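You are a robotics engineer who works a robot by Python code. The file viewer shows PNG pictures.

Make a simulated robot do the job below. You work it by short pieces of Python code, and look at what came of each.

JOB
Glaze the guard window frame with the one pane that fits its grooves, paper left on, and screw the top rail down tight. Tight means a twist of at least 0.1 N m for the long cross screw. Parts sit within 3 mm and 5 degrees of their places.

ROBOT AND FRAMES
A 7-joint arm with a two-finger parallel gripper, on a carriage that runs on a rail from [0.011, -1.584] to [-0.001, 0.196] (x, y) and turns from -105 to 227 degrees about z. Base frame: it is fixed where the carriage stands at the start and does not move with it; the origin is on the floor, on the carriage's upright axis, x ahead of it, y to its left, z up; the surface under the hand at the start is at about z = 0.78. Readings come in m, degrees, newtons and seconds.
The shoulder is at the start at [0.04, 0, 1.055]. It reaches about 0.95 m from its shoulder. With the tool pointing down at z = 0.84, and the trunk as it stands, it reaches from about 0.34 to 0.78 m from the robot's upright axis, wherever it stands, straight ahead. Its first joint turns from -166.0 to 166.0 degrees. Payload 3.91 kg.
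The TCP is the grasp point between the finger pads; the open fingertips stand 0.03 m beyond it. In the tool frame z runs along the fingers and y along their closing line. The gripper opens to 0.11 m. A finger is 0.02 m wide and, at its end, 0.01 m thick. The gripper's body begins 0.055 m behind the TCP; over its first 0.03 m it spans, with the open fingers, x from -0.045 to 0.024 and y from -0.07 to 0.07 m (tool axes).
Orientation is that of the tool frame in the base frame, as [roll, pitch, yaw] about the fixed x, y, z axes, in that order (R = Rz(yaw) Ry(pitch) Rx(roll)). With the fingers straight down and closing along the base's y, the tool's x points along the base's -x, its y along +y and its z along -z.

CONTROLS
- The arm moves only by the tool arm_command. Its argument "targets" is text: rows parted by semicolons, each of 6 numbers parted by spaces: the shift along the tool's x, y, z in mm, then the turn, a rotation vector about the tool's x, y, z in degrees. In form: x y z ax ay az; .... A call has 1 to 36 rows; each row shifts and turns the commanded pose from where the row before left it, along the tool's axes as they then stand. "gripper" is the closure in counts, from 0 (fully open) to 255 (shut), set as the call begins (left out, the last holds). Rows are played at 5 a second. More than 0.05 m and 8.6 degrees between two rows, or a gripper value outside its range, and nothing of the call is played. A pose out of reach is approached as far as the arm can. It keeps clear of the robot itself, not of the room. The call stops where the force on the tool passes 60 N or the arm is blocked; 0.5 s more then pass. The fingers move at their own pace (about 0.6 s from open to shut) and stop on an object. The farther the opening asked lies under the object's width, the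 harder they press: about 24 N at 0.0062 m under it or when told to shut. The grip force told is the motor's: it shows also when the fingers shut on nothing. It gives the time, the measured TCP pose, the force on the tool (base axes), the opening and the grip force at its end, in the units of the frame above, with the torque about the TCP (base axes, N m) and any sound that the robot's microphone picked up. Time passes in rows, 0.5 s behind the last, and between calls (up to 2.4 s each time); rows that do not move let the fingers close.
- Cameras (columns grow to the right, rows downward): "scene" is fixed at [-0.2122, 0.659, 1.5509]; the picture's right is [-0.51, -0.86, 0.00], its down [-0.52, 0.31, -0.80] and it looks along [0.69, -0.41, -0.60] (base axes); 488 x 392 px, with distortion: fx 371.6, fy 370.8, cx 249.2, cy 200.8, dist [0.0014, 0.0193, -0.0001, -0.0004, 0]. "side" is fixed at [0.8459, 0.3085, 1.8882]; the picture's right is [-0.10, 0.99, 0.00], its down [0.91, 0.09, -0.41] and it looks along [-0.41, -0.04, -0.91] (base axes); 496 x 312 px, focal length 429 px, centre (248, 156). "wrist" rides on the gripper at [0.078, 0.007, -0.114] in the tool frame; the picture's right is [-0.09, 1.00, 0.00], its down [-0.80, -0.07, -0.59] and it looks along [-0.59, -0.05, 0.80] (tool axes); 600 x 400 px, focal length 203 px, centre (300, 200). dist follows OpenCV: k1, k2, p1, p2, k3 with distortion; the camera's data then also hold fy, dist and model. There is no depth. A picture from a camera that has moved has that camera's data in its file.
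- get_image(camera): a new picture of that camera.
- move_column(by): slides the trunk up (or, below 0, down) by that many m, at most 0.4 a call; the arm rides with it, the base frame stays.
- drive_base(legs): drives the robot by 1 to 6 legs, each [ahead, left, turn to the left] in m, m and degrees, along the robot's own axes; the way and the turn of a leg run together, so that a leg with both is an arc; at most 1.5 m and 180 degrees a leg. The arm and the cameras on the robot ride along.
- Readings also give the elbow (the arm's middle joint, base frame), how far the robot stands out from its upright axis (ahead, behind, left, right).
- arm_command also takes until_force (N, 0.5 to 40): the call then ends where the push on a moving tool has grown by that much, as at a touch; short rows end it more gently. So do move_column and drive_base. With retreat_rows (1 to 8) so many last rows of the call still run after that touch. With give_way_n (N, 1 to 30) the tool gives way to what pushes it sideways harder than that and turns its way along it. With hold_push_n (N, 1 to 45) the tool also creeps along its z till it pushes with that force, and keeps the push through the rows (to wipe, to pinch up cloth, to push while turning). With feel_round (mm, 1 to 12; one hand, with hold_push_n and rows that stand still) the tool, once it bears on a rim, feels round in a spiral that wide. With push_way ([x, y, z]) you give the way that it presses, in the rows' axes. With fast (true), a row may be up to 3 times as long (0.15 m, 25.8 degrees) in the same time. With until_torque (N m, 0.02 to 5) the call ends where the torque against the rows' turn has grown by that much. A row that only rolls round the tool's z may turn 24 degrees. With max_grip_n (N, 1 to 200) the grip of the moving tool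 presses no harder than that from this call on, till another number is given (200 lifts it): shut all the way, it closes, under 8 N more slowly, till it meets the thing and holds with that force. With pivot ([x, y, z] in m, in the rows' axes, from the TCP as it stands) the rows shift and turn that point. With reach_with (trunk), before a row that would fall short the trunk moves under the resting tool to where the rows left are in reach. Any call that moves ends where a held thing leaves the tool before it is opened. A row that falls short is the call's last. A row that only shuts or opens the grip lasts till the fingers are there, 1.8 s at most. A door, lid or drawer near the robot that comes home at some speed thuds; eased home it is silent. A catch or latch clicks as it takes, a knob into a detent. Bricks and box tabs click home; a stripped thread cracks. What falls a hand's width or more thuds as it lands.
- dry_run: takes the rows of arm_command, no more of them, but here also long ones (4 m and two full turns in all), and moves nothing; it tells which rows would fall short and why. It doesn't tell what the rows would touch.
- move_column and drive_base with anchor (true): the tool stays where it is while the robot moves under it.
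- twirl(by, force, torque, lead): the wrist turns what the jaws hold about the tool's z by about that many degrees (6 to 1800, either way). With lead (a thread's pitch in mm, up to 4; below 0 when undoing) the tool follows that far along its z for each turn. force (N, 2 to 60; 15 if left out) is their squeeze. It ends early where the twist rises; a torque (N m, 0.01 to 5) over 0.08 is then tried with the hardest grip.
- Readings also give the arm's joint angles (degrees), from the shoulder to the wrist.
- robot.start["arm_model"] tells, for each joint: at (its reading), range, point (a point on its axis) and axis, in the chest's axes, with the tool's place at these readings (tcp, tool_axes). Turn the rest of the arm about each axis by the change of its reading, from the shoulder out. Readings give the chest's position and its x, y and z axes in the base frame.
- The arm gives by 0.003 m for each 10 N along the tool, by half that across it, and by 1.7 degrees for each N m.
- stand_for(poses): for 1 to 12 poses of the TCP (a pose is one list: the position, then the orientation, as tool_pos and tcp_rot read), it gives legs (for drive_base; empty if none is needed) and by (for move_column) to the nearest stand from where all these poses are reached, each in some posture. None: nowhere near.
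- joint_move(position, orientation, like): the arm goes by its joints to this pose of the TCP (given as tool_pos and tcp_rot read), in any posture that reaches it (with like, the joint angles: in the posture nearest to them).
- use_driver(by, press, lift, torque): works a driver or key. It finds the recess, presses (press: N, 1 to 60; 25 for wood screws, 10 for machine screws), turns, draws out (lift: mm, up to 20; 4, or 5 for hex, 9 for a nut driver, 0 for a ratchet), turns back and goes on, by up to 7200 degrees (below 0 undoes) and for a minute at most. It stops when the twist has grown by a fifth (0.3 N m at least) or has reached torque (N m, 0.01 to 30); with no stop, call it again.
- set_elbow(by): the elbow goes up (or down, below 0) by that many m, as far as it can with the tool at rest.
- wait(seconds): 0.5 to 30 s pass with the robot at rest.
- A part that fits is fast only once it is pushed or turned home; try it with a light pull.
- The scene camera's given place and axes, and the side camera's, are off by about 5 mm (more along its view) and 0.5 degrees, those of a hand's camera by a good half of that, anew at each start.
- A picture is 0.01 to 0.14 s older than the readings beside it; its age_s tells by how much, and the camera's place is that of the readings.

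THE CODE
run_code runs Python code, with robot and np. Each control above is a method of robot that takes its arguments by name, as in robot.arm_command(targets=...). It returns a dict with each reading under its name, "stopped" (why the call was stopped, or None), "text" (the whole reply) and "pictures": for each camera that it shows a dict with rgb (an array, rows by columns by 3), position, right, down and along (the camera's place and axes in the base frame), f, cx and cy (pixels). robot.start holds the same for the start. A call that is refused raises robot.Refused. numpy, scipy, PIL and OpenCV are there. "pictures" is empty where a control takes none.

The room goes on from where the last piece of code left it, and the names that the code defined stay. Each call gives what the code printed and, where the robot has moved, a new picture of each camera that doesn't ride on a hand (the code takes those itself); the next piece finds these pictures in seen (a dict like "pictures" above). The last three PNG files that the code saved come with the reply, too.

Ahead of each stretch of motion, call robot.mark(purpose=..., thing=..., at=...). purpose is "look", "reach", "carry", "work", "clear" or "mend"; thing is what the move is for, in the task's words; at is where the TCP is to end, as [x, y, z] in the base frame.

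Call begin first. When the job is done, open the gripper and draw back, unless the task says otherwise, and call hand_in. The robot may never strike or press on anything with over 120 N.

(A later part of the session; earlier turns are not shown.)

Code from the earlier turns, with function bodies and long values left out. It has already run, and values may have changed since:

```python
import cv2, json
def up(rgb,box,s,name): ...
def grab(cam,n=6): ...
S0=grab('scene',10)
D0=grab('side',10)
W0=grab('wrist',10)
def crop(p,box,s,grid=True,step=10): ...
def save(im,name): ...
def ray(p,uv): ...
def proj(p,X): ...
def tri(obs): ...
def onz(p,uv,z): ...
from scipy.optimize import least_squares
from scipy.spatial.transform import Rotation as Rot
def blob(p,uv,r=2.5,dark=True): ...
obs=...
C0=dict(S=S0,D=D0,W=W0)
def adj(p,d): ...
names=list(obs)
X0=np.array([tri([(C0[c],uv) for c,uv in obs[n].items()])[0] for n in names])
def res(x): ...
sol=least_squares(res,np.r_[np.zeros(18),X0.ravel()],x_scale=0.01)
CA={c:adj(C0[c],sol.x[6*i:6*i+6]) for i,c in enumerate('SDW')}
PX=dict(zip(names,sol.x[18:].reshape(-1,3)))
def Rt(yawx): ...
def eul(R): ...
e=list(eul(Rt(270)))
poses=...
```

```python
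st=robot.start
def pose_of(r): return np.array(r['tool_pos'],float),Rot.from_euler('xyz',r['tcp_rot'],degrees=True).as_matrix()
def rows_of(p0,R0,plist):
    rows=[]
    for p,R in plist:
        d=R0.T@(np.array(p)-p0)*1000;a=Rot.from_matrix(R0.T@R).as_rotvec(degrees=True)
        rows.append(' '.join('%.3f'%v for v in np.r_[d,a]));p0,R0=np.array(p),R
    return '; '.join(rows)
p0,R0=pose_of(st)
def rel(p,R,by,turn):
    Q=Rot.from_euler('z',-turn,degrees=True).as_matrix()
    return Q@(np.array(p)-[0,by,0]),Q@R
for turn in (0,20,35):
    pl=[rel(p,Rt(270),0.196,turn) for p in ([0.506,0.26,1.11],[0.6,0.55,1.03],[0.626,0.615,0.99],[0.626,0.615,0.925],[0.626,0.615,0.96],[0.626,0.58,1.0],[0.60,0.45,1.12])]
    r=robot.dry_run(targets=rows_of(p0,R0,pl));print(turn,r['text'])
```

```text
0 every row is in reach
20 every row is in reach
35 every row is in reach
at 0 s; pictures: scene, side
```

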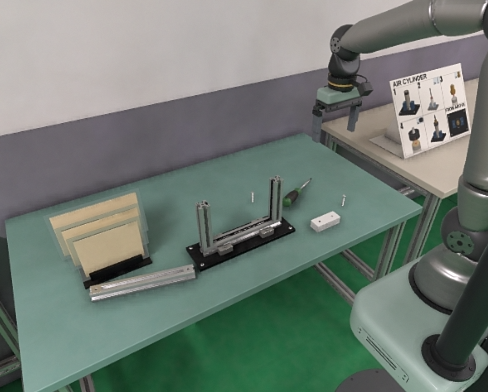

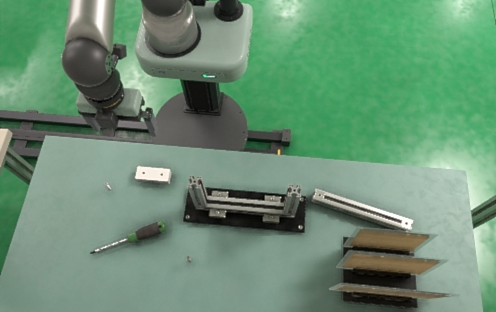

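```python
VIEWS=[]
def snap(r,tag,n=5):
    w=grab('wrist',n);w['tool']=pose_of(r);w['tag']=tag;w['width']=r['width'];w['q']=r['joint angles'];VIEWS.append(w);return w
W0['tool']=pose_of(st);W0['tag']='start';W0['width']=st['width'];W0['q']=st['joint angles'];VIEWS.append(W0)
robot.mark(purpose='reach',thing='middle pane',at=[0.626,0.615,0.93])
r=robot.drive_base(legs=[[0,0.195,0]]);print(r['text'])
last=r
W1=snap(r,'drive')
def camtool(w):
    p,R=w['tool'];return R.T@(w['position']-p),R.T@np.c_[w['right'],w['down'],w['along']]
print(camtool(W0));print(camtool(W1))
save(crop(W1,(0,0,600,400),2,step=50),'a.png')
```

```text
time: 1.8
tool_pos: [0.4509, 0.2005, 1.1133]
tcp_rot: [-179.9, 0.1, -179.9]
ft_force: [-0.2, -0.4, -0.2]
ft_torque: [0.02, 0.0, -0.01]
width: 0.1102
grasp_force: 0.1
joint angles: [-6.7, 4.7, -6.4, 109.2, 0.6, 66.2, 0.1]
elbow: [0.1043, 0.2009, 1.4313]
trunk travel left (down, up): [-0.5, 0.09]
robot x, y, heading: [-0.0033, 0.1949, 0.2]
stands out: [0.498, 0.209, 0.259, 1.991]
chest position: [-0.0026, 0.1956, 1.0559]
chest axes: [[1.0, 0.0016, 0.0002], [-0.0016, 1.0, 0.0001], [-0.0002, -0.0001, 1.0]]
(array([ 0.0783,  0.0088, -0.1136]), array([[-0.0887, -0.8023, -0.5901],
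       [ 0.996 , -0.0735, -0.0497],
       [-0.0035, -0.5922,  0.8058]]))
(array([ 0.0784,  0.0073, -0.1147]), array([[-0.0886, -0.8021, -0.5906],
       [ 0.996 , -0.0718, -0.0517],
       [-0.001 , -0.5929,  0.8053]]))
at 2 s; pictures: scene, side, a.png
```

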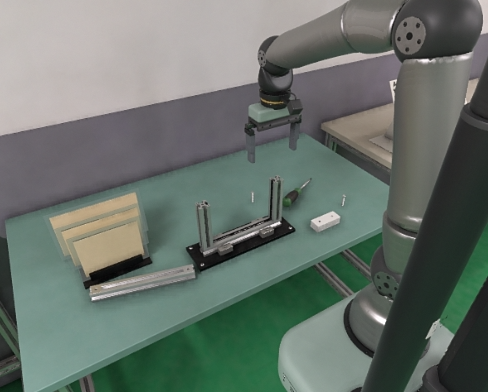

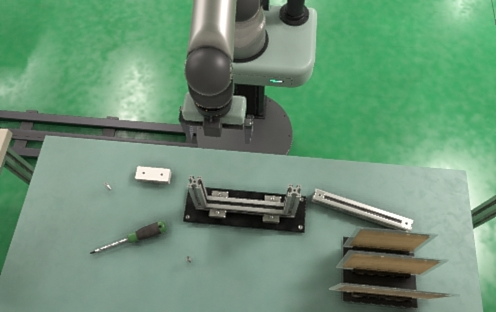

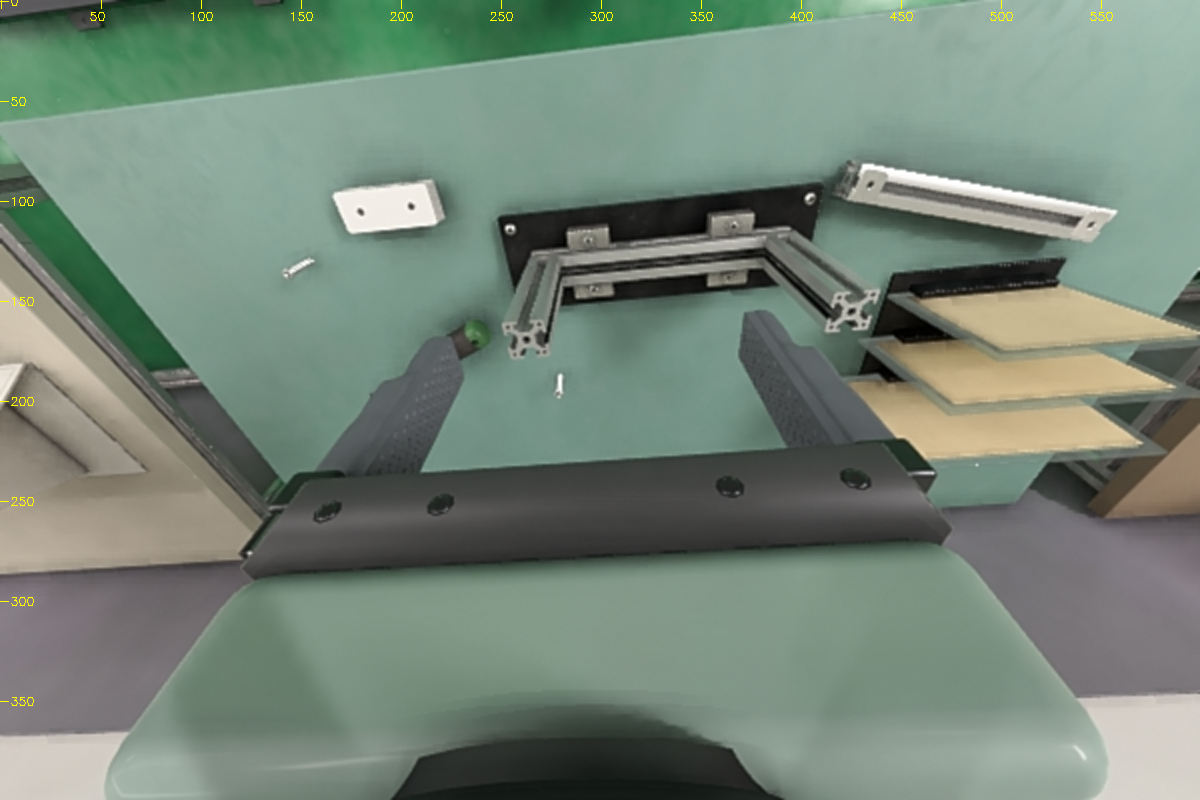

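```python
print(W0['position'],W1['position'],W0['along'],W1['along'],W0['right'],W1['right'])
from scipy.spatial.transform import Slerp
from scipy.interpolate import PchipInterpolator
def path(p0,R0,way,v=0.035,w=7.0,ease=True):
    # way: list of (p,R); smooth path, returns dense list of poses, one for each row
    Ps=np.array([p0]+[np.array(a,float) for a,b in way]);Rs=Rot.from_matrix(np.array([R0]+[b for a,b in way]))
    seg=[max(np.linalg.norm(Ps[i+1]-Ps[i])/v,np.degrees((Rs[i].inv()*Rs[i+1]).magnitude())/w,1e-3) for i in range(len(way))]
    T=np.r_[0,np.cumsum(seg)]
    f=PchipInterpolator(T,Ps) if len(way)>1 else (lambda t:Ps[0]+(Ps[1]-Ps[0])*t/T[1])
    sl=Slerp(T,Rs)
    n=int(np.ceil(T[-1]))
    if ease and n>=2:
        wt=np.r_[0.4,np.ones(max(int(np.ceil(T[-1]-0.8)),0)),0.4]
    else: wt=np.ones(max(n,1))
    ts=np.minimum(np.cumsum(wt)/wt.sum()*T[-1],T[-1])
    return [(f(t),sl(t).as_matrix()) for t in ts]
cmd=[np.array([0.4507,0.2002,1.114]),Rt(180.05)]
def go(way,v=0.035,w=7.0,ease=True,still=0,show=True,**kw):
    global last,cmd
    pl=path(cmd[0],cmd[1],way,v,w,ease);pl+= [pl[-1]]*still
    r=robot.arm_command(targets=rows_of(cmd[0],cmd[1],pl),**kw)
    last=r
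    if r['stopped']: cmd=list(pose_of(r))
    else: cmd=[np.array(pl[-1][0]),pl[-1][1]]
    if show: brief(r)
    return r
def brief(r):
    p,R=pose_of(r)
    print('t',r['time'],'pos',p,'d(mm)',np.round((p-cmd[0])*1000,1),'drot',np.round(Rot.from_matrix(R@cmd[1].T).as_rotvec(degrees=True),2),'F',r['ft_force'],'T',r['ft_torque'],'w',r['width'],'g',r['grasp_force'],'stop',r['stopped'],r.get('sound',''))
def cnt(wd): return int(round(255*(1-wd/0.11)))
r=go([([0.515,0.36,1.06],Rt(235))],gripper=cnt(0.04));print(r['text'])
W2=snap(r,'pass');print(camtool(W2))
save(crop(W2,(0,0,600,400),2,step=50),'a.png')
```

```text
[0.3746 0.0125 1.2278] [0.3723 0.2079 1.2279] [ 0.5915 -0.0511 -0.8047] [ 0.5921 -0.0521 -0.8042] [0.0887 0.996  0.0019] [ 0.0869  0.9962 -0.0006]
t 4.3 pos [0.5147 0.3615 1.0607] d(mm) [-0.3  1.5  0.7] drot [-0.14 -0.02 -0.1 ] F [-0.9, 0.0, -0.3] T [0.03, 0.01, 0.05] w 0.0404 g 0.1 stop None 
time: 4.3
tool_pos: [0.5147, 0.3615, 1.0607]
tcp_rot: [-179.9, -0.1, -125.1]
ft_force: [-0.9, 0.0, -0.3]
ft_torque: [0.03, 0.01, 0.05]
width: 0.0404
grasp_force: 0.1
joint angles: [-14.0, 20.4, 6.5, 97.1, -2.7, 62.5, -33.5]
elbow: [0.1976, 0.2389, 1.3991]
joints allow a turn about the tool's z of: [220.0, -190.0]
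trunk travel left (down, up): [-0.5, 0.09]
robot x, y, heading: [-0.0035, 0.2023, 0.2]
stands out: [0.576, 0.209, 0.259, 1.992]
chest position: [-0.0013, 0.1971, 1.0542]
chest axes: [[1.0, 0.0015, 0.0002], [-0.0015, 1.0, 0.0], [-0.0002, 0.0, 1.0]]
(array([ 0.0791,  0.0065, -0.1129]), array([[-0.0901, -0.7994, -0.594 ],
       [ 0.9959, -0.0707, -0.0561],
       [ 0.0028, -0.5967,  0.8025]]))
at 4 s; pictures: scene, side, a.png
```

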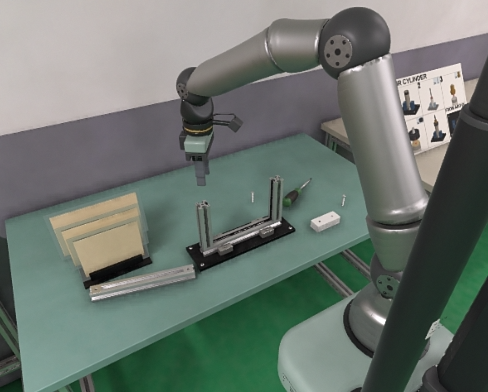

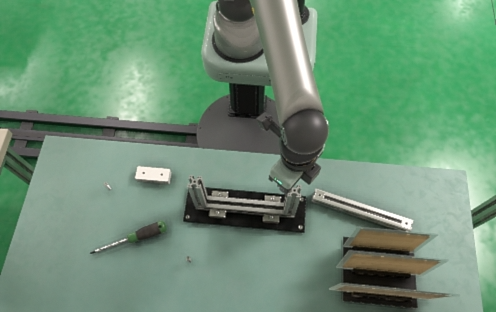

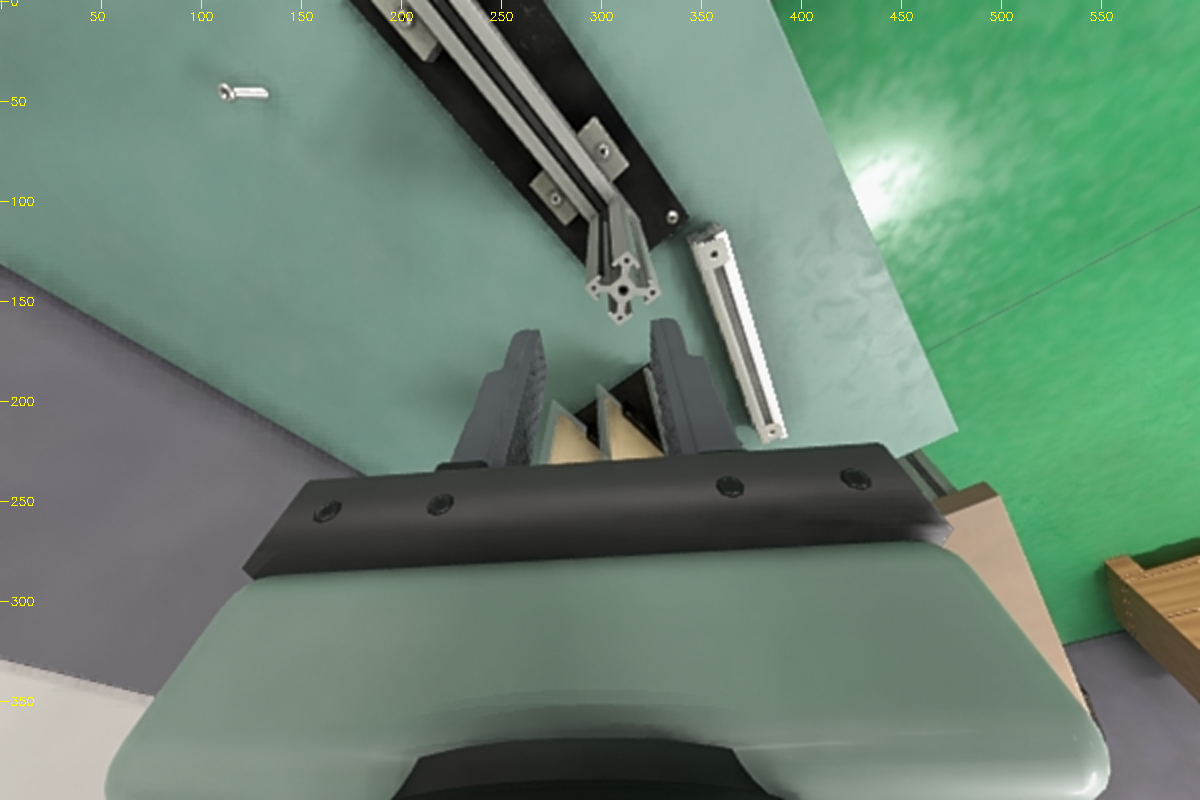

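```python
save(crop(W2,(255,50,400,230),7),'a.png')
save(crop(W1,(235,80,450,205),6),'b.png')
save(crop(W1,(410,70,600,240),7),'c.png')
for w in (W1,W2):
    print({n:tuple(np.round(proj(w,X),1)) for n,X in PX.items()})
```

```text
{'hA': (np.float64(182.1), np.float64(104.4)), 'hB': (np.float64(207.2), np.float64(101.7)), 'postR': (np.float64(264.7), np.float64(168.7)), 'postL': (np.float64(428.0), np.float64(154.8)), 'r1': (np.float64(437.5), np.float64(91.1)), 'r2': (np.float64(548.0), np.float64(111.4)), 'b1': (np.float64(256.8), np.float64(113.3)), 'b2': (np.float64(264.1), np.float64(149.1)), 'b3': (np.float64(407.0), np.float64(98.2)), 'b4': (np.float64(399.5), np.float64(136.7)), 's1h': (np.float64(145.2), np.float64(135.7)), 's2h': (np.float64(280.2), np.float64(195.6)), 'tip': (np.float64(186.2), np.float64(197.1)), 'p1a': (np.float64(504.4), np.float64(174.8)), 'p1b': (np.float64(603.3), np.float64(167.5)), 'p2a': (np.float64(479.1), np.float64(202.3)), 'p2b': (np.float64(589.7), np.float64(194.1)), 'p3a': (np.float64(455.2), np.float64(230.3)), 'p3b': (np.float64(572.2), np.float64(222.8))}
{'hA': (np.float64(25.0), np.float64(-432.1)), 'hB': (np.float64(103.9), np.float64(-306.4)), 'postR': (np.float64(66.8), np.float64(-150.0)), 'postL': (np.float64(316.2), np.float64(146.0)), 'r1': (np.float64(360.7), np.float64(127.8)), 'r2': (np.float64(388.8), np.float64(216.3)), 'b1': (np.float64(187.1), np.float64(-111.2)), 'b2': (np.float64(153.6), np.float64(-42.6)), 'b3': (np.float64(339.7), np.float64(109.0)), 'b4': (np.float64(306.4), np.float64(137.0)), 's1h': (np.float64(-255.7), np.float64(-693.0)), 's2h': (np.float64(119.5), np.float64(46.9)), 'tip': (np.float64(-136.2), np.float64(-200.4)), 'p1a': (np.float64(342.0), np.float64(231.1)), 'p1b': (np.float64(383.9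), np.float64(272.5)), 'p2a': (np.float64(309.5), np.float64(240.7)), 'p2b': (np.float64(364.5), np.float64(285.7)), 'p3a': (np.float64(273.8), np.float64(252.5)), 'p3b': (np.float64(341.5), np.float64(299.7))}
at 4 s; pictures: a.png, b.png, c.png
```

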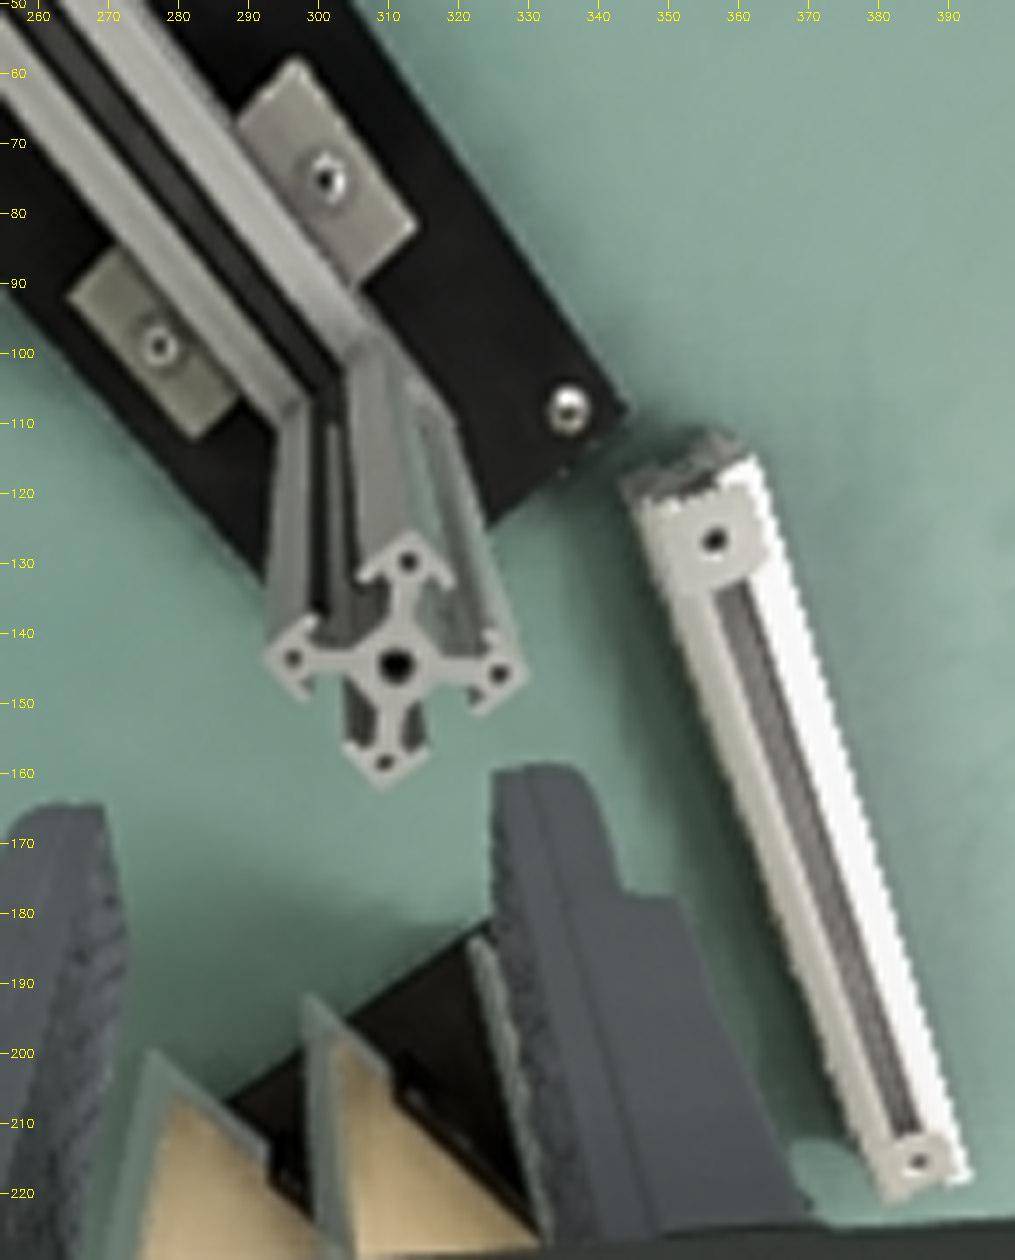

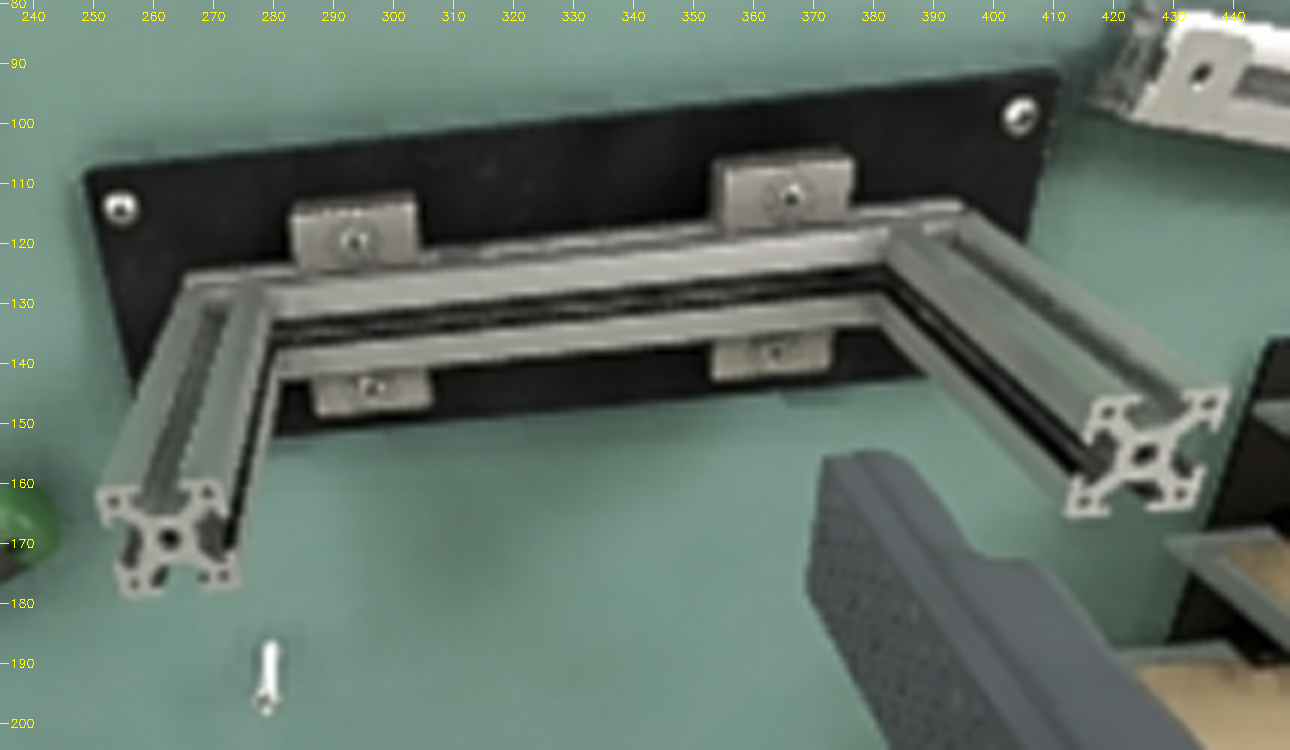

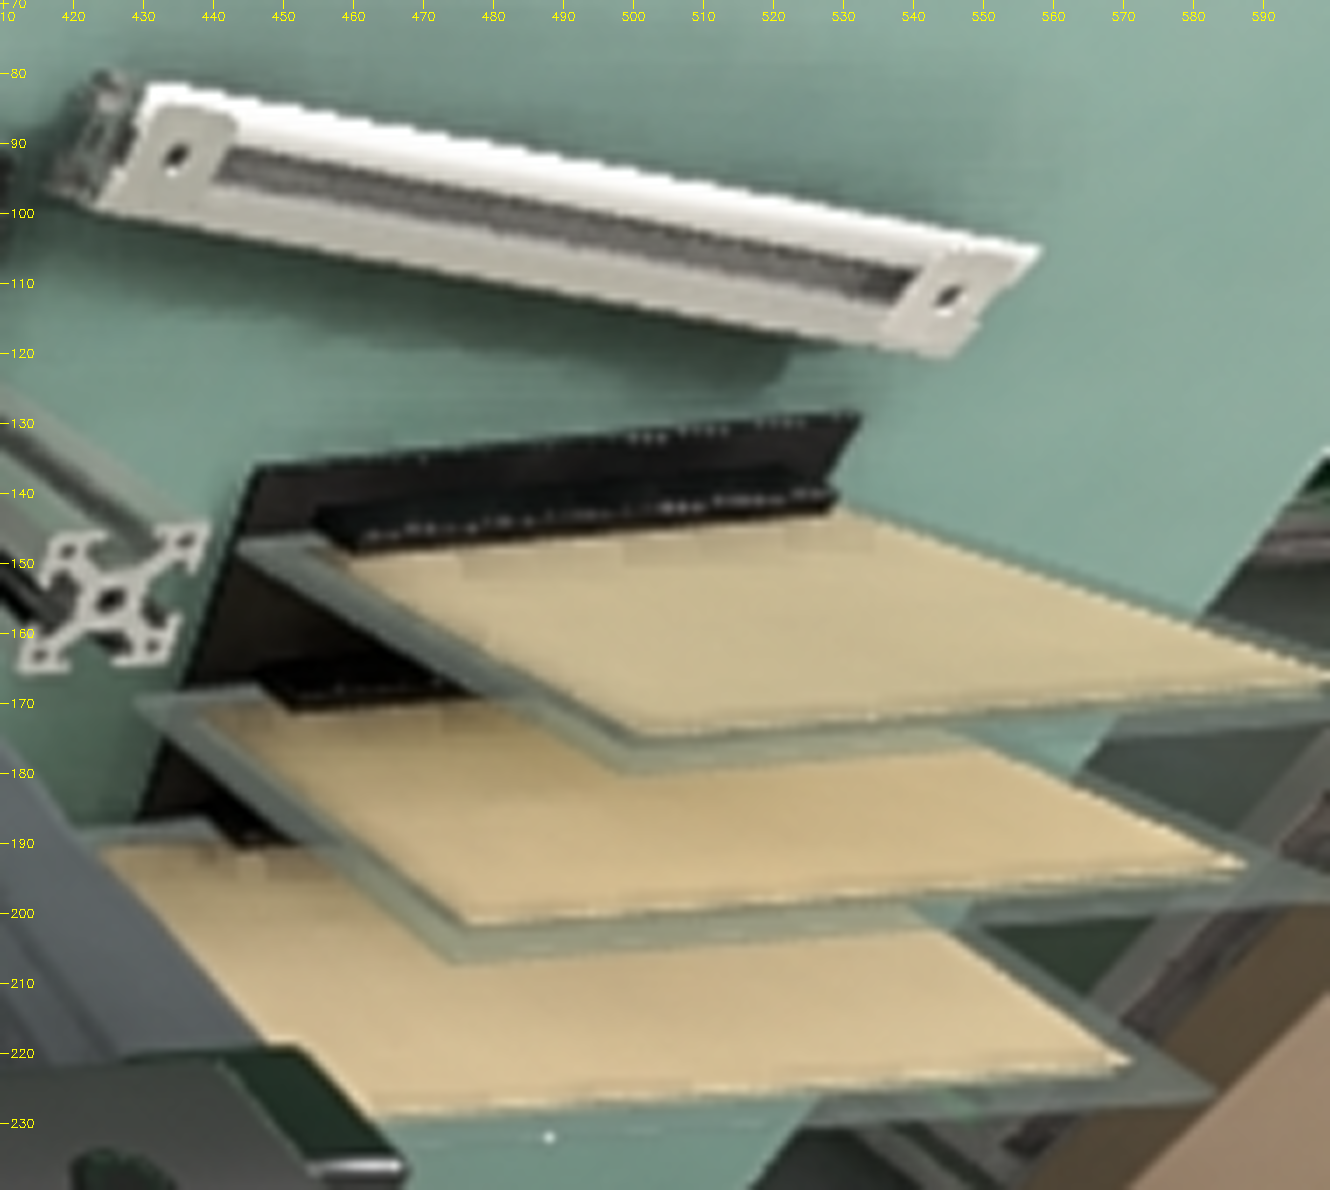

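```python
def bright(p,g=0.7):
    return (255*(p['f32']/255)**g).astype(np.uint8)
a=np.hstack([crop(bright(W0),(200,145,245,205),12),crop(bright(W0),(355,145,400,205),12)]);save(a,'a.png')
save(crop(bright(W2),(245,145,355,205),12),'b.png')
c=np.hstack([crop(W2,(102,26,142,66),12),crop(W1,(130,115,170,155),12),crop(W1,(260,172,300,212),12)]);save(c,'c.png')
```

```text
at 4 s; pictures: a.png, b.png, c.png
```

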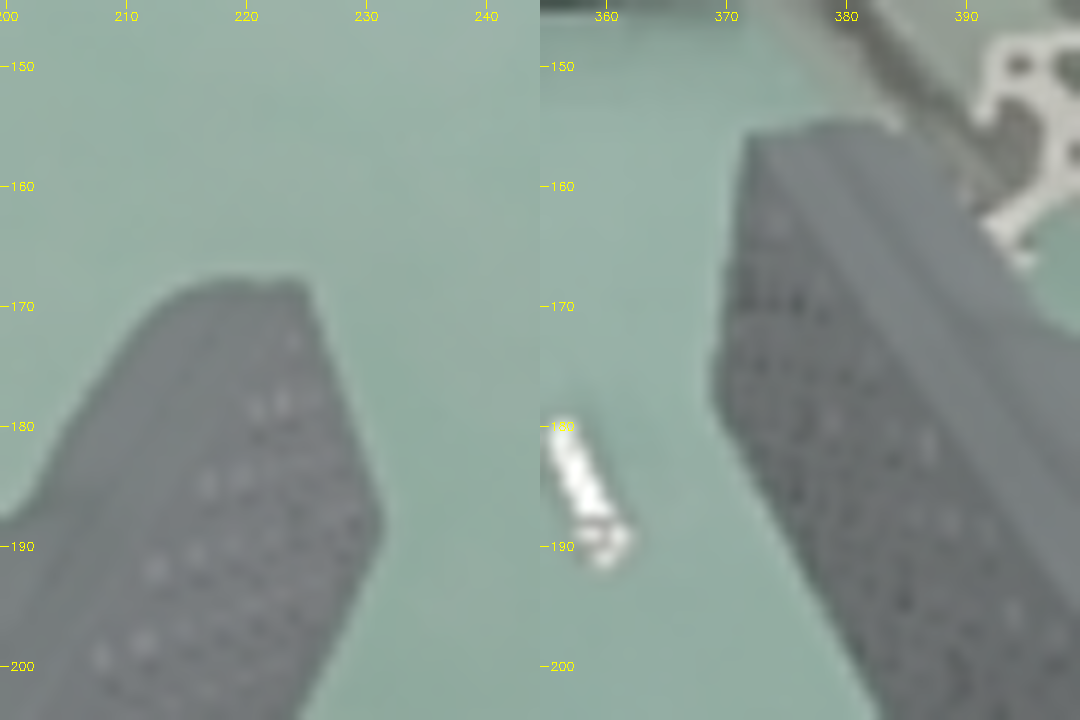

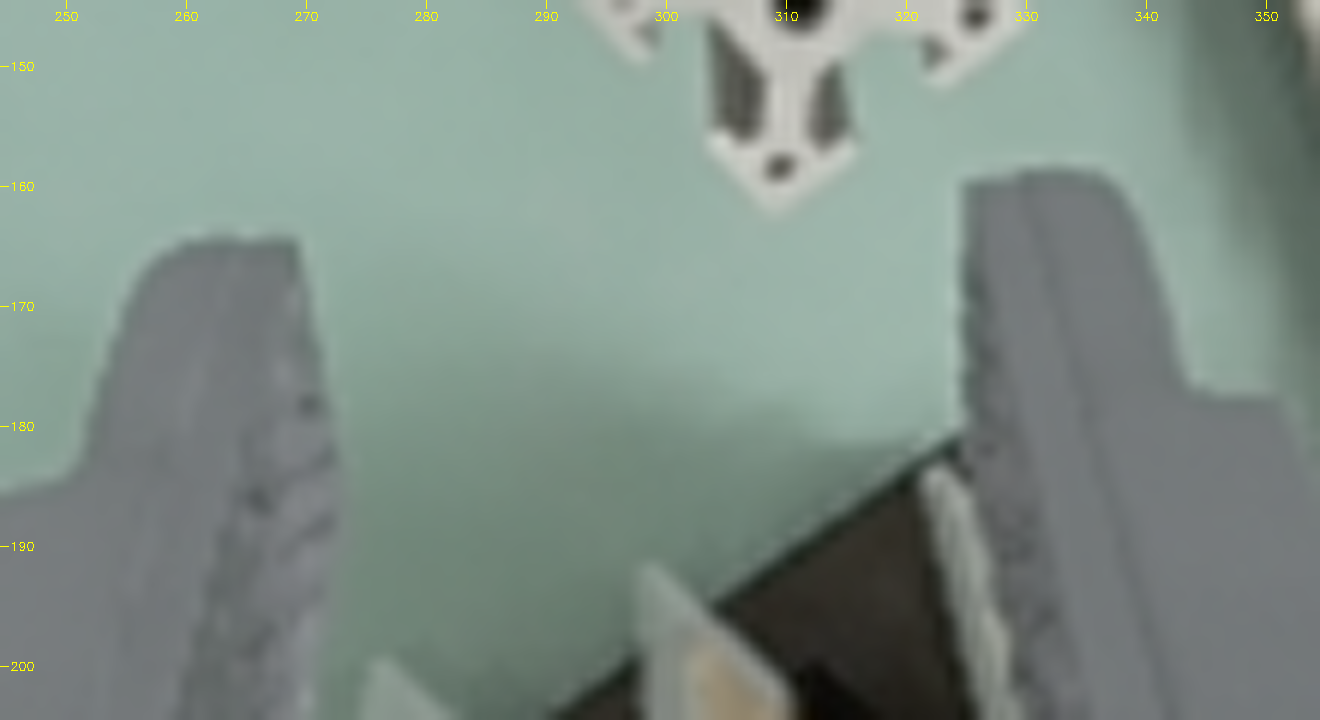

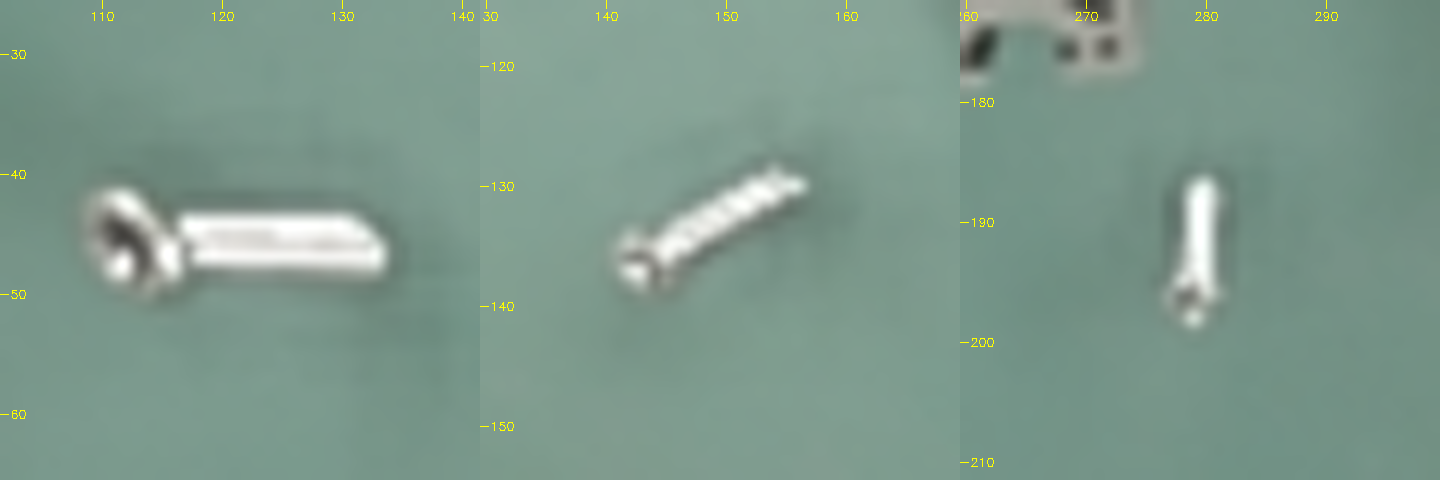

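```python
for n in obs:
    if 'W' in obs[n]: obs[n][0]=obs[n].pop('W')
def add(i,d,ref=None):
    for n,uv in d.items():
        obs.setdefault(n,{})[i]=blob(VIEWS[i],uv,ref) if ref else uv
add(1,dict(hA=(180.3,105.5),hB=(205.2,102.7),postR=(262.7,169.2),postL=(425.3,155.1),r1=(434.8,91.7),r2=(545.1,111.8)),3)
add(1,dict(b1=(254.6,114.1),b3=(404.4,98.7),s1h=(143,136.3),s2h=(278.7,196.5),p1a=(501,174.8),p2a=(476.3,202.2),p2b=(587.5,193.2),p3b=(571.2,221.6),s1b=(155,129.5),s2b=(279.7,187.2)))
add(2,dict(postL=(311.2,144.5),r1=(356.7,126.7),r2=(385.8,215.4)),3.5)
add(2,dict(b3=(335.7,108.2),s2h=(111.6,45.4),s2b=(131.2,45.8)))
obs['s1b'].update({'S':(342,205.5),'D':(110,188.3),0:(243.7,120.5)});obs['s2b'].update({'S':(252.2,201.5),'D':(189.5,261),0:(356.2,180)})
# corner holes of the posts, clamp screws
add(2,dict(Lmm=(312.8,129.8),Lpm=(296.4,143.4),Lpp=(309.5,158.4),Lmp=(325.8,145.8),c3=(301,75.2),c4=(277.3,99)),2)
add(1,dict(Lmm=(419.3,148.3),Lpm=(415.2,163.1),Lpp=(431.3,161.8),Lmp=(435.9,146.8),Rmm=(253.4,163),Rmp=(268.9,161.7),Rpm=(256.7,176.5),Rpp=(271.7,175.4),c3=(366.2,112.5),c4=(363.7,138.2),c1=(293.7,119.9),c2=(296.4,143.9)),1.8)
add(0,dict(Lmm=(573.8,133.3),Lpm=(562.4,149.8),Lpp=(579.6,148.4),Lmp=(591.6,131.8),Rmm=(394.5,150),Rmp=(411.2,148.5),Rpp=(407.5,163.5),c3=(473.5,101),c4=(463.6,128.2),c1=(396.5,109.3)),1.8)
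add(0,dict(q2bot=(514,162.5),q2top=(592,198)));add(1,dict(q2bot=(428.5,169.3),q2top=(474,207.3)));add(2,dict(q2bot=(298.3,191.2)));obs['q2bot']['D']=(335.5,267.3);obs['q2top']['D']=(348.3,249.6)
fing=[(0,1,-1,(224.9,167.7)),(0,-1,-1,(231.7,188.3)),(0,1,1,(371.5,155.5)),(0,-1,1,(368.5,177.5)),(2,1,-1,(269.3,164.3)),(2,1,1,(324.7,159.7))]
def sig(n,c):
    if n[:2] in('p1','p2','p3','q2') or n in('tip','s1b','s2b'): return 0.8
    if n[0] in 'sb': return 0.5
    return 0.25
def BA(verbose=True):
    global HE,PX,CA,TV,NOM,FA
    ct=[camtool(w) for w in VIEWS]
    Np=np.mean([c[0] for c in ct],0);NR=Rot.from_matrix([c[1] for c in ct]).mean().as_matrix();NOM=(Np,NR)
    TM=[]
    for w in VIEWS:
        Rc=np.c_[w['right'],w['down'],w['along']];R1=Rc@NR.T;R1=Rot.from_matrix(R1).as_matrix();p1=w['position']-R1@Np
        p2,R2=w['tool'];TM.append((0.55*p1+0.45*p2,Rot.from_matrix([R1,R2]).mean().as_matrix()))
    names=[n for n in obs if len(obs[n])>=2];nv=len(VIEWS)
    def cams(x):
        cs={'S':adj(S0,x[0:6]),'D':adj(D0,x[6:12])}
        hp=Np+x[12:15];hR=Rot.from_rotvec(x[15:18]).as_matrix()@NR;tv=[]
        for i,w in enumerate(VIEWS):
            d=x[19+6*i:25+6*i];p=TM[i][0]+d[:3];R=Rot.from_rotvec(d[3:]).as_matrix()@TM[i][1];Rc=R@hR;tv.append((p,R))
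            cs[i]=dict(position=p+R@hp,right=Rc[:,0],down=Rc[:,1],along=Rc[:,2],f=w['f'],cx=w['cx'],cy=w['cy'])
        return cs,(hp,hR),tv
    k=19+6*nv
    x0=np.zeros(k);cs,_,_=cams(x0)
    X0=np.array([PX[n] if n in PX else tri([(cs[c],uv) for c,uv in obs[n].items()])[0] for n in names])
    per={}
    for j,n in enumerate(names):
        for c,uv in obs[n].items(): per.setdefault(c,[]).append((j,uv[0],uv[1],sig(n,c)))
    per={c:np.array(v) for c,v in per.items()}
    def res(x):
        cs,he,tv=cams(x);X=x[k:].reshape(-1,3);r=[]
        for c,a in per.items(): r+=list(((proj(cs[c],X[a[:,0].astype(int)])-a[:,1:3])/a[:,3:4]).ravel())
        for i,sx,sy,uv in fing:
            p,R=tv[i];r+=list((proj(cs[i],p+R@np.array([sx*(0.01+x[18]),sy*VIEWS[i]['width']/2,0.03]))-uv)/0.5)
        r.append(x[18]/0.001)
        for i,s in enumerate((1,1,0.6)): r+=list(x[6*i:6*i+3]/(0.004*s))+list(x[6*i+3:6*i+6]/(np.radians(0.45)*s))
        for i in range(nv): d=x[19+6*i:25+6*i];r+=list(d[:3]/0.0005)+list(d[3:]/np.radians(0.09))
        return np.array(r)
    sol=least_squares(res,np.r_[x0,X0.ravel()],x_scale=0.003,loss='soft_l1',f_scale=2)
    CA,HE,TV=cams(sol.x);PX=dict(zip(names,sol.x[k:].reshape(-1,3)));FA=0.01+sol.x[18]
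    cov=np.linalg.inv(sol.jac.T@sol.jac);sd=np.sqrt(np.diag(cov))
    print('cost',sol.cost,'n',len(sol.fun),'HE',sol.x[12:15]*1000,np.degrees(sol.x[15:18]),'sd',sd[12:15]*1000,'a',FA)
    for i in range(nv): print(i,VIEWS[i]['tag'],TV[i][0],np.round(sol.x[19+6*i:22+6*i]*1000,1),np.round(np.degrees(sol.x[22+6*i:25+6*i]),2))
    if verbose:
        for j,n in enumerate(names): print(n,PX[n],'sd',np.round(sd[k+3*j:k+3*j+3]*1000,1),'max res',max((round(float(np.abs(proj(CA[c],PX[n])-uv).max()),1),str(c)) for c,uv in obs[n].items()))
        for i,sx,sy,uv in fing:
            p,R=TV[i];print('f',i,np.round(proj(CA[i],p+R@np.array([sx*FA,sy*VIEWS[i]['width']/2,0.03]))-uv,1),end='; ')
BA()
```

```text
cost 32.25931020709945 n 271 HE [-1.8093  0.2675  4.5038] [-0.203  -0.2066 -0.0011] sd [0.4169 0.3817 0.5059] a 0.009341783149416975
0 start [0.4531 0.004  1.1141] [-0.  -0.4 -0.1] [-0.1   0.01  0.  ]
1 drive [0.4508 0.2008 1.1142] [-0.1  0.4  0.4] [0.06 0.   0.01]
2 pass [0.5154 0.361  1.0602] [ 0.1  0.1 -0.2] [ 0.05  0.02 -0.02]
hA [ 0.4417 -0.0282  0.7988] sd [0.9 0.9 1.8] max res (0.1, 'S')
hB [0.4412 0.0219 0.7988] sd [0.9 0.8 1.7] max res (0.1, 'S')
postR [0.5102 0.1431 0.9585] sd [0.7 0.5 1.1] max res (0.2, 'S')
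postL [0.5087 0.3741 0.9581] sd [0.6 0.7 1.1] max res (0.2, 'S')
r1 [0.4593 0.4522 0.8046] sd [0.8 0.9 1.6] max res (0.1, 'S')
r2 [0.514  0.6778 0.8041] sd [1.1 1.6 1.9] max res (0.2, '1')
b1 [0.4724 0.1095 0.7879] sd [1.1 0.9 2.4] max res (0.1, 'S')
b2 [0.549  0.11   0.7883] sd [1.3 1.1 2.8] max res (0.1, 'D')
b3 [0.4704 0.4073 0.787 ] sd [0.9 1.  1.9] max res (0.4, 'D')
b4 [0.5469 0.4085 0.7866] sd [1.2 1.2 2. ] max res (0.4, 'S')
s1h [ 0.4885 -0.1177  0.8166] sd [1.2 1.4 2.3] max res (0.4, 'D')
s2h [0.6603 0.1325 0.8161] sd [1.2 0.9 1.7] max res (0.3, 'S')
tip [ 0.6675 -0.126   0.7814] sd [2.1 2.  3.5] max res (0.2, 'S')
p1a [0.5741 0.5335 0.9237] sd [1.4 1.6 2. ] max res (0.3, 'D')
p1b [0.5741 0.6898 0.9234] sd [2.  2.  2.8] max res (0.1, 'S')
p2a [0.6311 0.5171 0.9239] sd [1.4 1.6 1.8] max res (0.5, 'D')
p2b [0.6286 0.7089 0.9235] sd [1.6 2.  2.1] max res (0.5, 'D')
p3a [0.7027 0.5001 0.9241] sd [1.7 1.7 2. ] max res (1.0, 'S')
p3b [0.6995 0.7266 0.9247] sd [1.9 2.2 2.2] max res (0.7, 'D')
s1b [ 0.488  -0.1174  0.774 ] sd [1.5 1.9 3.4] max res (0.1, 'S')
s2b [0.6607 0.132  0.7742] sd [1.6 1.2 2.6] max res (0.6, '0')
Lmm [0.4975 0.3629 0.958 ] sd [0.6 0.7 1.2] max res (0.0, '2')
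Lpm [0.5201 0.363  0.9579] sd [0.6 0.7 1.2] max res (0.0, '2')
Lpp [0.52   0.3856 0.9581] sd [0.7 0.8 1.2] max res (0.1, '2')
Lmp [0.4974 0.3854 0.958 ] sd [0.6 0.7 1.2] max res (0.1, '2')
c3 [0.4843 0.3287 0.8099] sd [0.8 0.7 1.6] max res (0.3, '0')
c4 [0.5341 0.3306 0.8004] sd [0.9 0.9 1.9] max res (1.0, '2')
Rmm [0.4991 0.132  0.9587] sd [0.7 0.5 1.2] max res (0.0, '1')
Rmp [0.499  0.1546 0.9584] sd [0.7 0.5 1.1] max res (0.0, '1')
Rpp [0.5217 0.1546 0.9582] sd [0.7 0.5 1.2] max res (0.0, '1')
c1 [0.4856 0.188  0.8101] sd [0.9 0.7 1.9] max res (0.0, '1')
q2bot [0.6392 0.5039 0.7793] sd [1.7 2.  2.9] max res (0.5, '2')
q2top [0.6297 0.502  0.9381] sd [1.5 1.8 1.9] max res (0.6, 'D')
f 0 [-0.1  0.2]; f 0 [0.2 0. ]; f 0 [-0.1  0.1]; f 0 [0.1 0.1]; f 2 [ 0.8 -0.2]; f 2 [-0.9 -0.1];
at 4 s; pictures: none, as the robot has not moved
```

```python
import inspect
def BA(verbose=True):
    global HE,PX,CA,TV,NOM,FA,FO
    ct=[camtool(w) for w in VIEWS]
    Np=np.mean([c[0] for c in ct],0);NR=Rot.from_matrix([c[1] for c in ct]).mean().as_matrix();NOM=(Np,NR)
    TM=[tmeas(w) for w in VIEWS]
    names=[n for n in obs if len(obs[n])>=2];nv=len(VIEWS)
    def cams(x):
        cs={'S':adj(S0,x[0:6]),'D':adj(D0,x[6:12])}
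        hp=Np+x[12:15];hR=Rot.from_rotvec(x[15:18]).as_matrix()@NR;tv=[]
        for i,w in enumerate(VIEWS):
            d=x[20+6*i:26+6*i];p=TM[i][0]+d[:3];R=Rot.from_rotvec(d[3:]).as_matrix()@TM[i][1];Rc=R@hR;tv.append((p,R))
            cs[i]=dict(position=p+R@hp,right=Rc[:,0],down=Rc[:,1],along=Rc[:,2],f=w['f'],cx=w['cx'],cy=w['cy'])
        return cs,(hp,hR),tv
    k=20+6*nv
    x0=np.zeros(k);cs,_,_=cams(x0)
    X0=np.array([PX[n] if n in PX else tri([(cs[c],uv) for c,uv in obs[n].items()])[0] for n in names])
    per={}
    for j,n in enumerate(names):
        for c,uv in obs[n].items(): per.setdefault(c,[]).append((j,uv[0],uv[1],sig(n,c)))
    per={c:np.array(v) for c,v in per.items()}
    def res(x):
        cs,he,tv=cams(x);X=x[k:].reshape(-1,3);r=[]
        for c,a in per.items(): r+=list(((proj(cs[c],X[a[:,0].astype(int)])-a[:,1:3])/a[:,3:4]).ravel())
        for i,sx,sy,uv in fing:
            p,R=tv[i];r+=list((proj(cs[i],p+R@np.array([sx*(0.01+x[18]),sy*(VIEWS[i]['width']/2+x[19]),0.03]))-uv)/0.5)
        r.append(x[18]/0.001);r.append(x[19]/0.001)
        for i,s in enumerate((1,1,0.6)): r+=list(x[6*i:6*i+3]/(0.004*s))+list(x[6*i+3:6*i+6]/(np.radians(0.45)*s))
        for i in range(nv): d=x[20+6*i:26+6*i];r+=list(d[:3]/0.0005)+list(d[3:]/np.radians(0.09))
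        return np.array(r)
    sol=least_squares(res,np.r_[x0,X0.ravel()],x_scale=0.003,loss='soft_l1',f_scale=2)
    CA,HE,TV=cams(sol.x);PX=dict(zip(names,sol.x[k:].reshape(-1,3)));FA=0.01+sol.x[18];FO=sol.x[19]
    cov=np.linalg.inv(sol.jac.T@sol.jac);sd=np.sqrt(np.diag(cov))
    print('cost',sol.cost,'n',len(sol.fun),'HE',sol.x[12:15]*1000,np.degrees(sol.x[15:18]),'sd',sd[12:15]*1000,'a',FA,FO)
    for i in range(nv): print(i,VIEWS[i]['tag'],TV[i][0],np.round(sol.x[20+6*i:23+6*i]*1000,1),np.round(np.degrees(sol.x[23+6*i:26+6*i]),2))
    for j,n in enumerate(names):
        if verbose is True or n in verbose: print(n,PX[n],'sd',np.round(sd[k+3*j:k+3*j+3]*1000,1),'max res',max((round(float(np.abs(proj(CA[c],PX[n])-uv).max()),1),str(c)) for c,uv in obs[n].items()))
def tmeas(w):
    Np,NR=NOM
    Rc=np.c_[w['right'],w['down'],w['along']];R1=Rot.from_matrix(Rc@NR.T).as_matrix();p1=w['position']-R1@Np
    p2,R2=w['tool'];return (0.55*p1+0.45*p2,Rot.from_matrix([R1,R2]).mean().as_matrix())
BA(['postR','postL','r1','r2','p2a','p2b','q2bot','q2top','s1b','s2b','s1h','s2h'])
def Ry(a): return Rot.from_euler('y',a,degrees=True).as_matrix()
def Rx(a): return Rot.from_euler('x',a,degrees=True).as_matrix()
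def Rz(a): return Rot.from_euler('z',a,degrees=True).as_matrix()
Rp=Rz(0.4)@Ry(-3.5)@Rt(270);print(Rp[:,2])
r=go([([0.60,0.55,1.02],Rz(-6)@Rp),([0.6255,0.6125,0.995],Rp)])
W3=snap(r,'overpane');print(r['joint angles'])
save(crop(W3,(0,0,600,400),2,step=50),'a.png')
```

```text
cost 28.637236544812037 n 272 HE [-0.6056  0.5803  2.1901] [-0.1719 -0.1994  0.0669] sd [0.6072 0.3923 0.982 ] a 0.009458844238649273 0.0009230886901549794
0 start [0.4531 0.004  1.1141] [-0.  -0.4 -0.1] [-0.09  0.    0.  ]
1 drive [0.451  0.2005 1.1142] [0.1 0.1 0.4] [ 0.04 -0.01  0.  ]
2 pass [0.5152 0.3613 1.0602] [-0.1  0.4 -0.2] [ 0.05  0.04 -0.02]
postR [0.5089 0.1429 0.9613] sd [0.8 0.5 1.5] max res (0.2, 'S')
postL [0.5077 0.3734 0.9608] sd [0.7 0.7 1.5] max res (0.2, 'S')
r1 [0.4584 0.4512 0.8076] sd [0.9 1.  2. ] max res (0.1, 'S')
r2 [0.5133 0.6762 0.807 ] sd [1.1 1.7 2.1] max res (0.2, '1')
s1h [ 0.4868 -0.1173  0.82  ] sd [1.3 1.4 2.6] max res (0.4, 'D')
s2h [0.6585 0.132  0.8194] sd [1.4 0.9 2.1] max res (0.3, 'S')
p2a [0.63   0.5158 0.9266] sd [1.5 1.7 2.1] max res (0.5, 'D')
p2b [0.6277 0.7072 0.9261] sd [1.7 2.1 2.3] max res (0.5, 'D')
s1b [ 0.4863 -0.1171  0.7776] sd [1.6 1.9 3.6] max res (0.1, 'S')
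s2b [0.6589 0.1315 0.7775] sd [1.7 1.2 2.8] max res (0.7, '0')
q2bot [0.638  0.5025 0.7824] sd [1.7 2.  3.2] max res (0.5, '2')
q2top [0.6285 0.5008 0.9408] sd [1.5 1.9 2.2] max res (0.6, 'D')
[ 0.061   0.0004 -0.9981]
t 6.9 pos [0.6259 0.6163 0.9965] d(mm) [0.4 3.8 1.5] drot [ 0.1 -0.1 -0.1] F [0.3, 0.4, 0.5] T [-0.01, -0.02, 0.03] w 0.0404 g 0.1 stop None 
[-31.8, 60.9, 13.3, 36.8, -14.0, 80.3, -50.0]
at 7 s; pictures: scene, side, a.png
```

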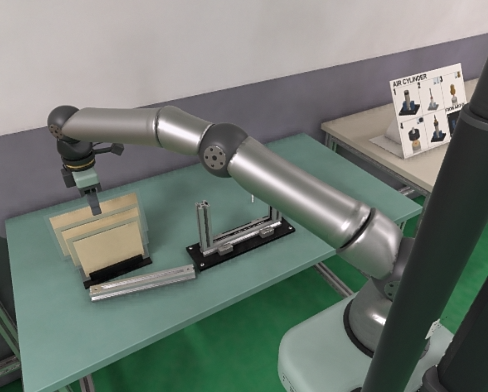

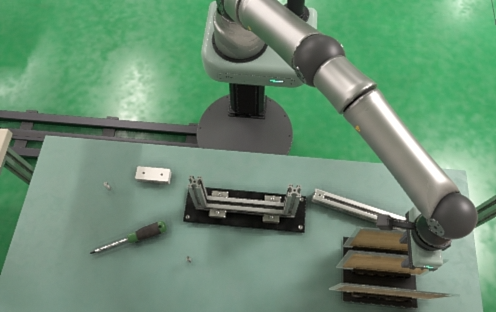

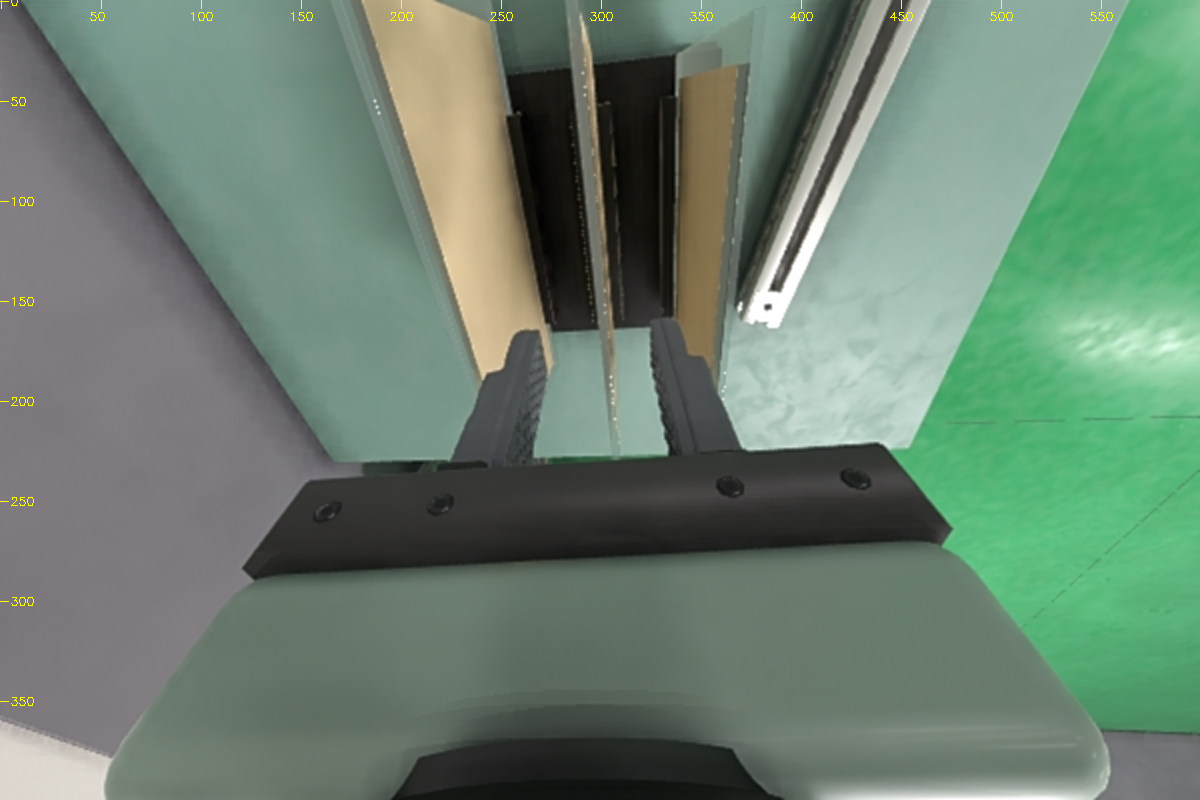

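```python
def wcam(w,T=None):
    p,R=T if T is not None else tmeas(w);Rc=R@HE[1]
    return dict(position=p+R@HE[0],right=Rc[:,0],down=Rc[:,1],along=Rc[:,2],f=w['f'],cx=w['cx'],cy=w['cy'])
print(tmeas(W3)[0],W3['tool'][0],camtool(W3)[0],NOM[0])
c3=wcam(W3)
print(proj(c3,PX['r2']),blob(W3,(383,153),3),proj(c3,PX['q2top']),proj(c3,PX['q2bot']),proj(c3,PX['p2a']),proj(c3,PX['p2b']))
save(crop(bright(W3),(265,0,345,120),10),'a.png')
save(crop(bright(W3),(265,120,345,240),10),'b.png')
```

```text
[0.626  0.6156 0.9957] [0.6259 0.6163 0.9965] [ 0.0796  0.0075 -0.1124] [ 0.0786  0.0076 -0.1137]
[382.6879 152.9113] (383.46, 153.05) [280.9154 -33.0375] [291.1735  12.2314] [284.8925   8.3316] [307.1041 222.9227]
at 7 s; pictures: a.png, b.png
```

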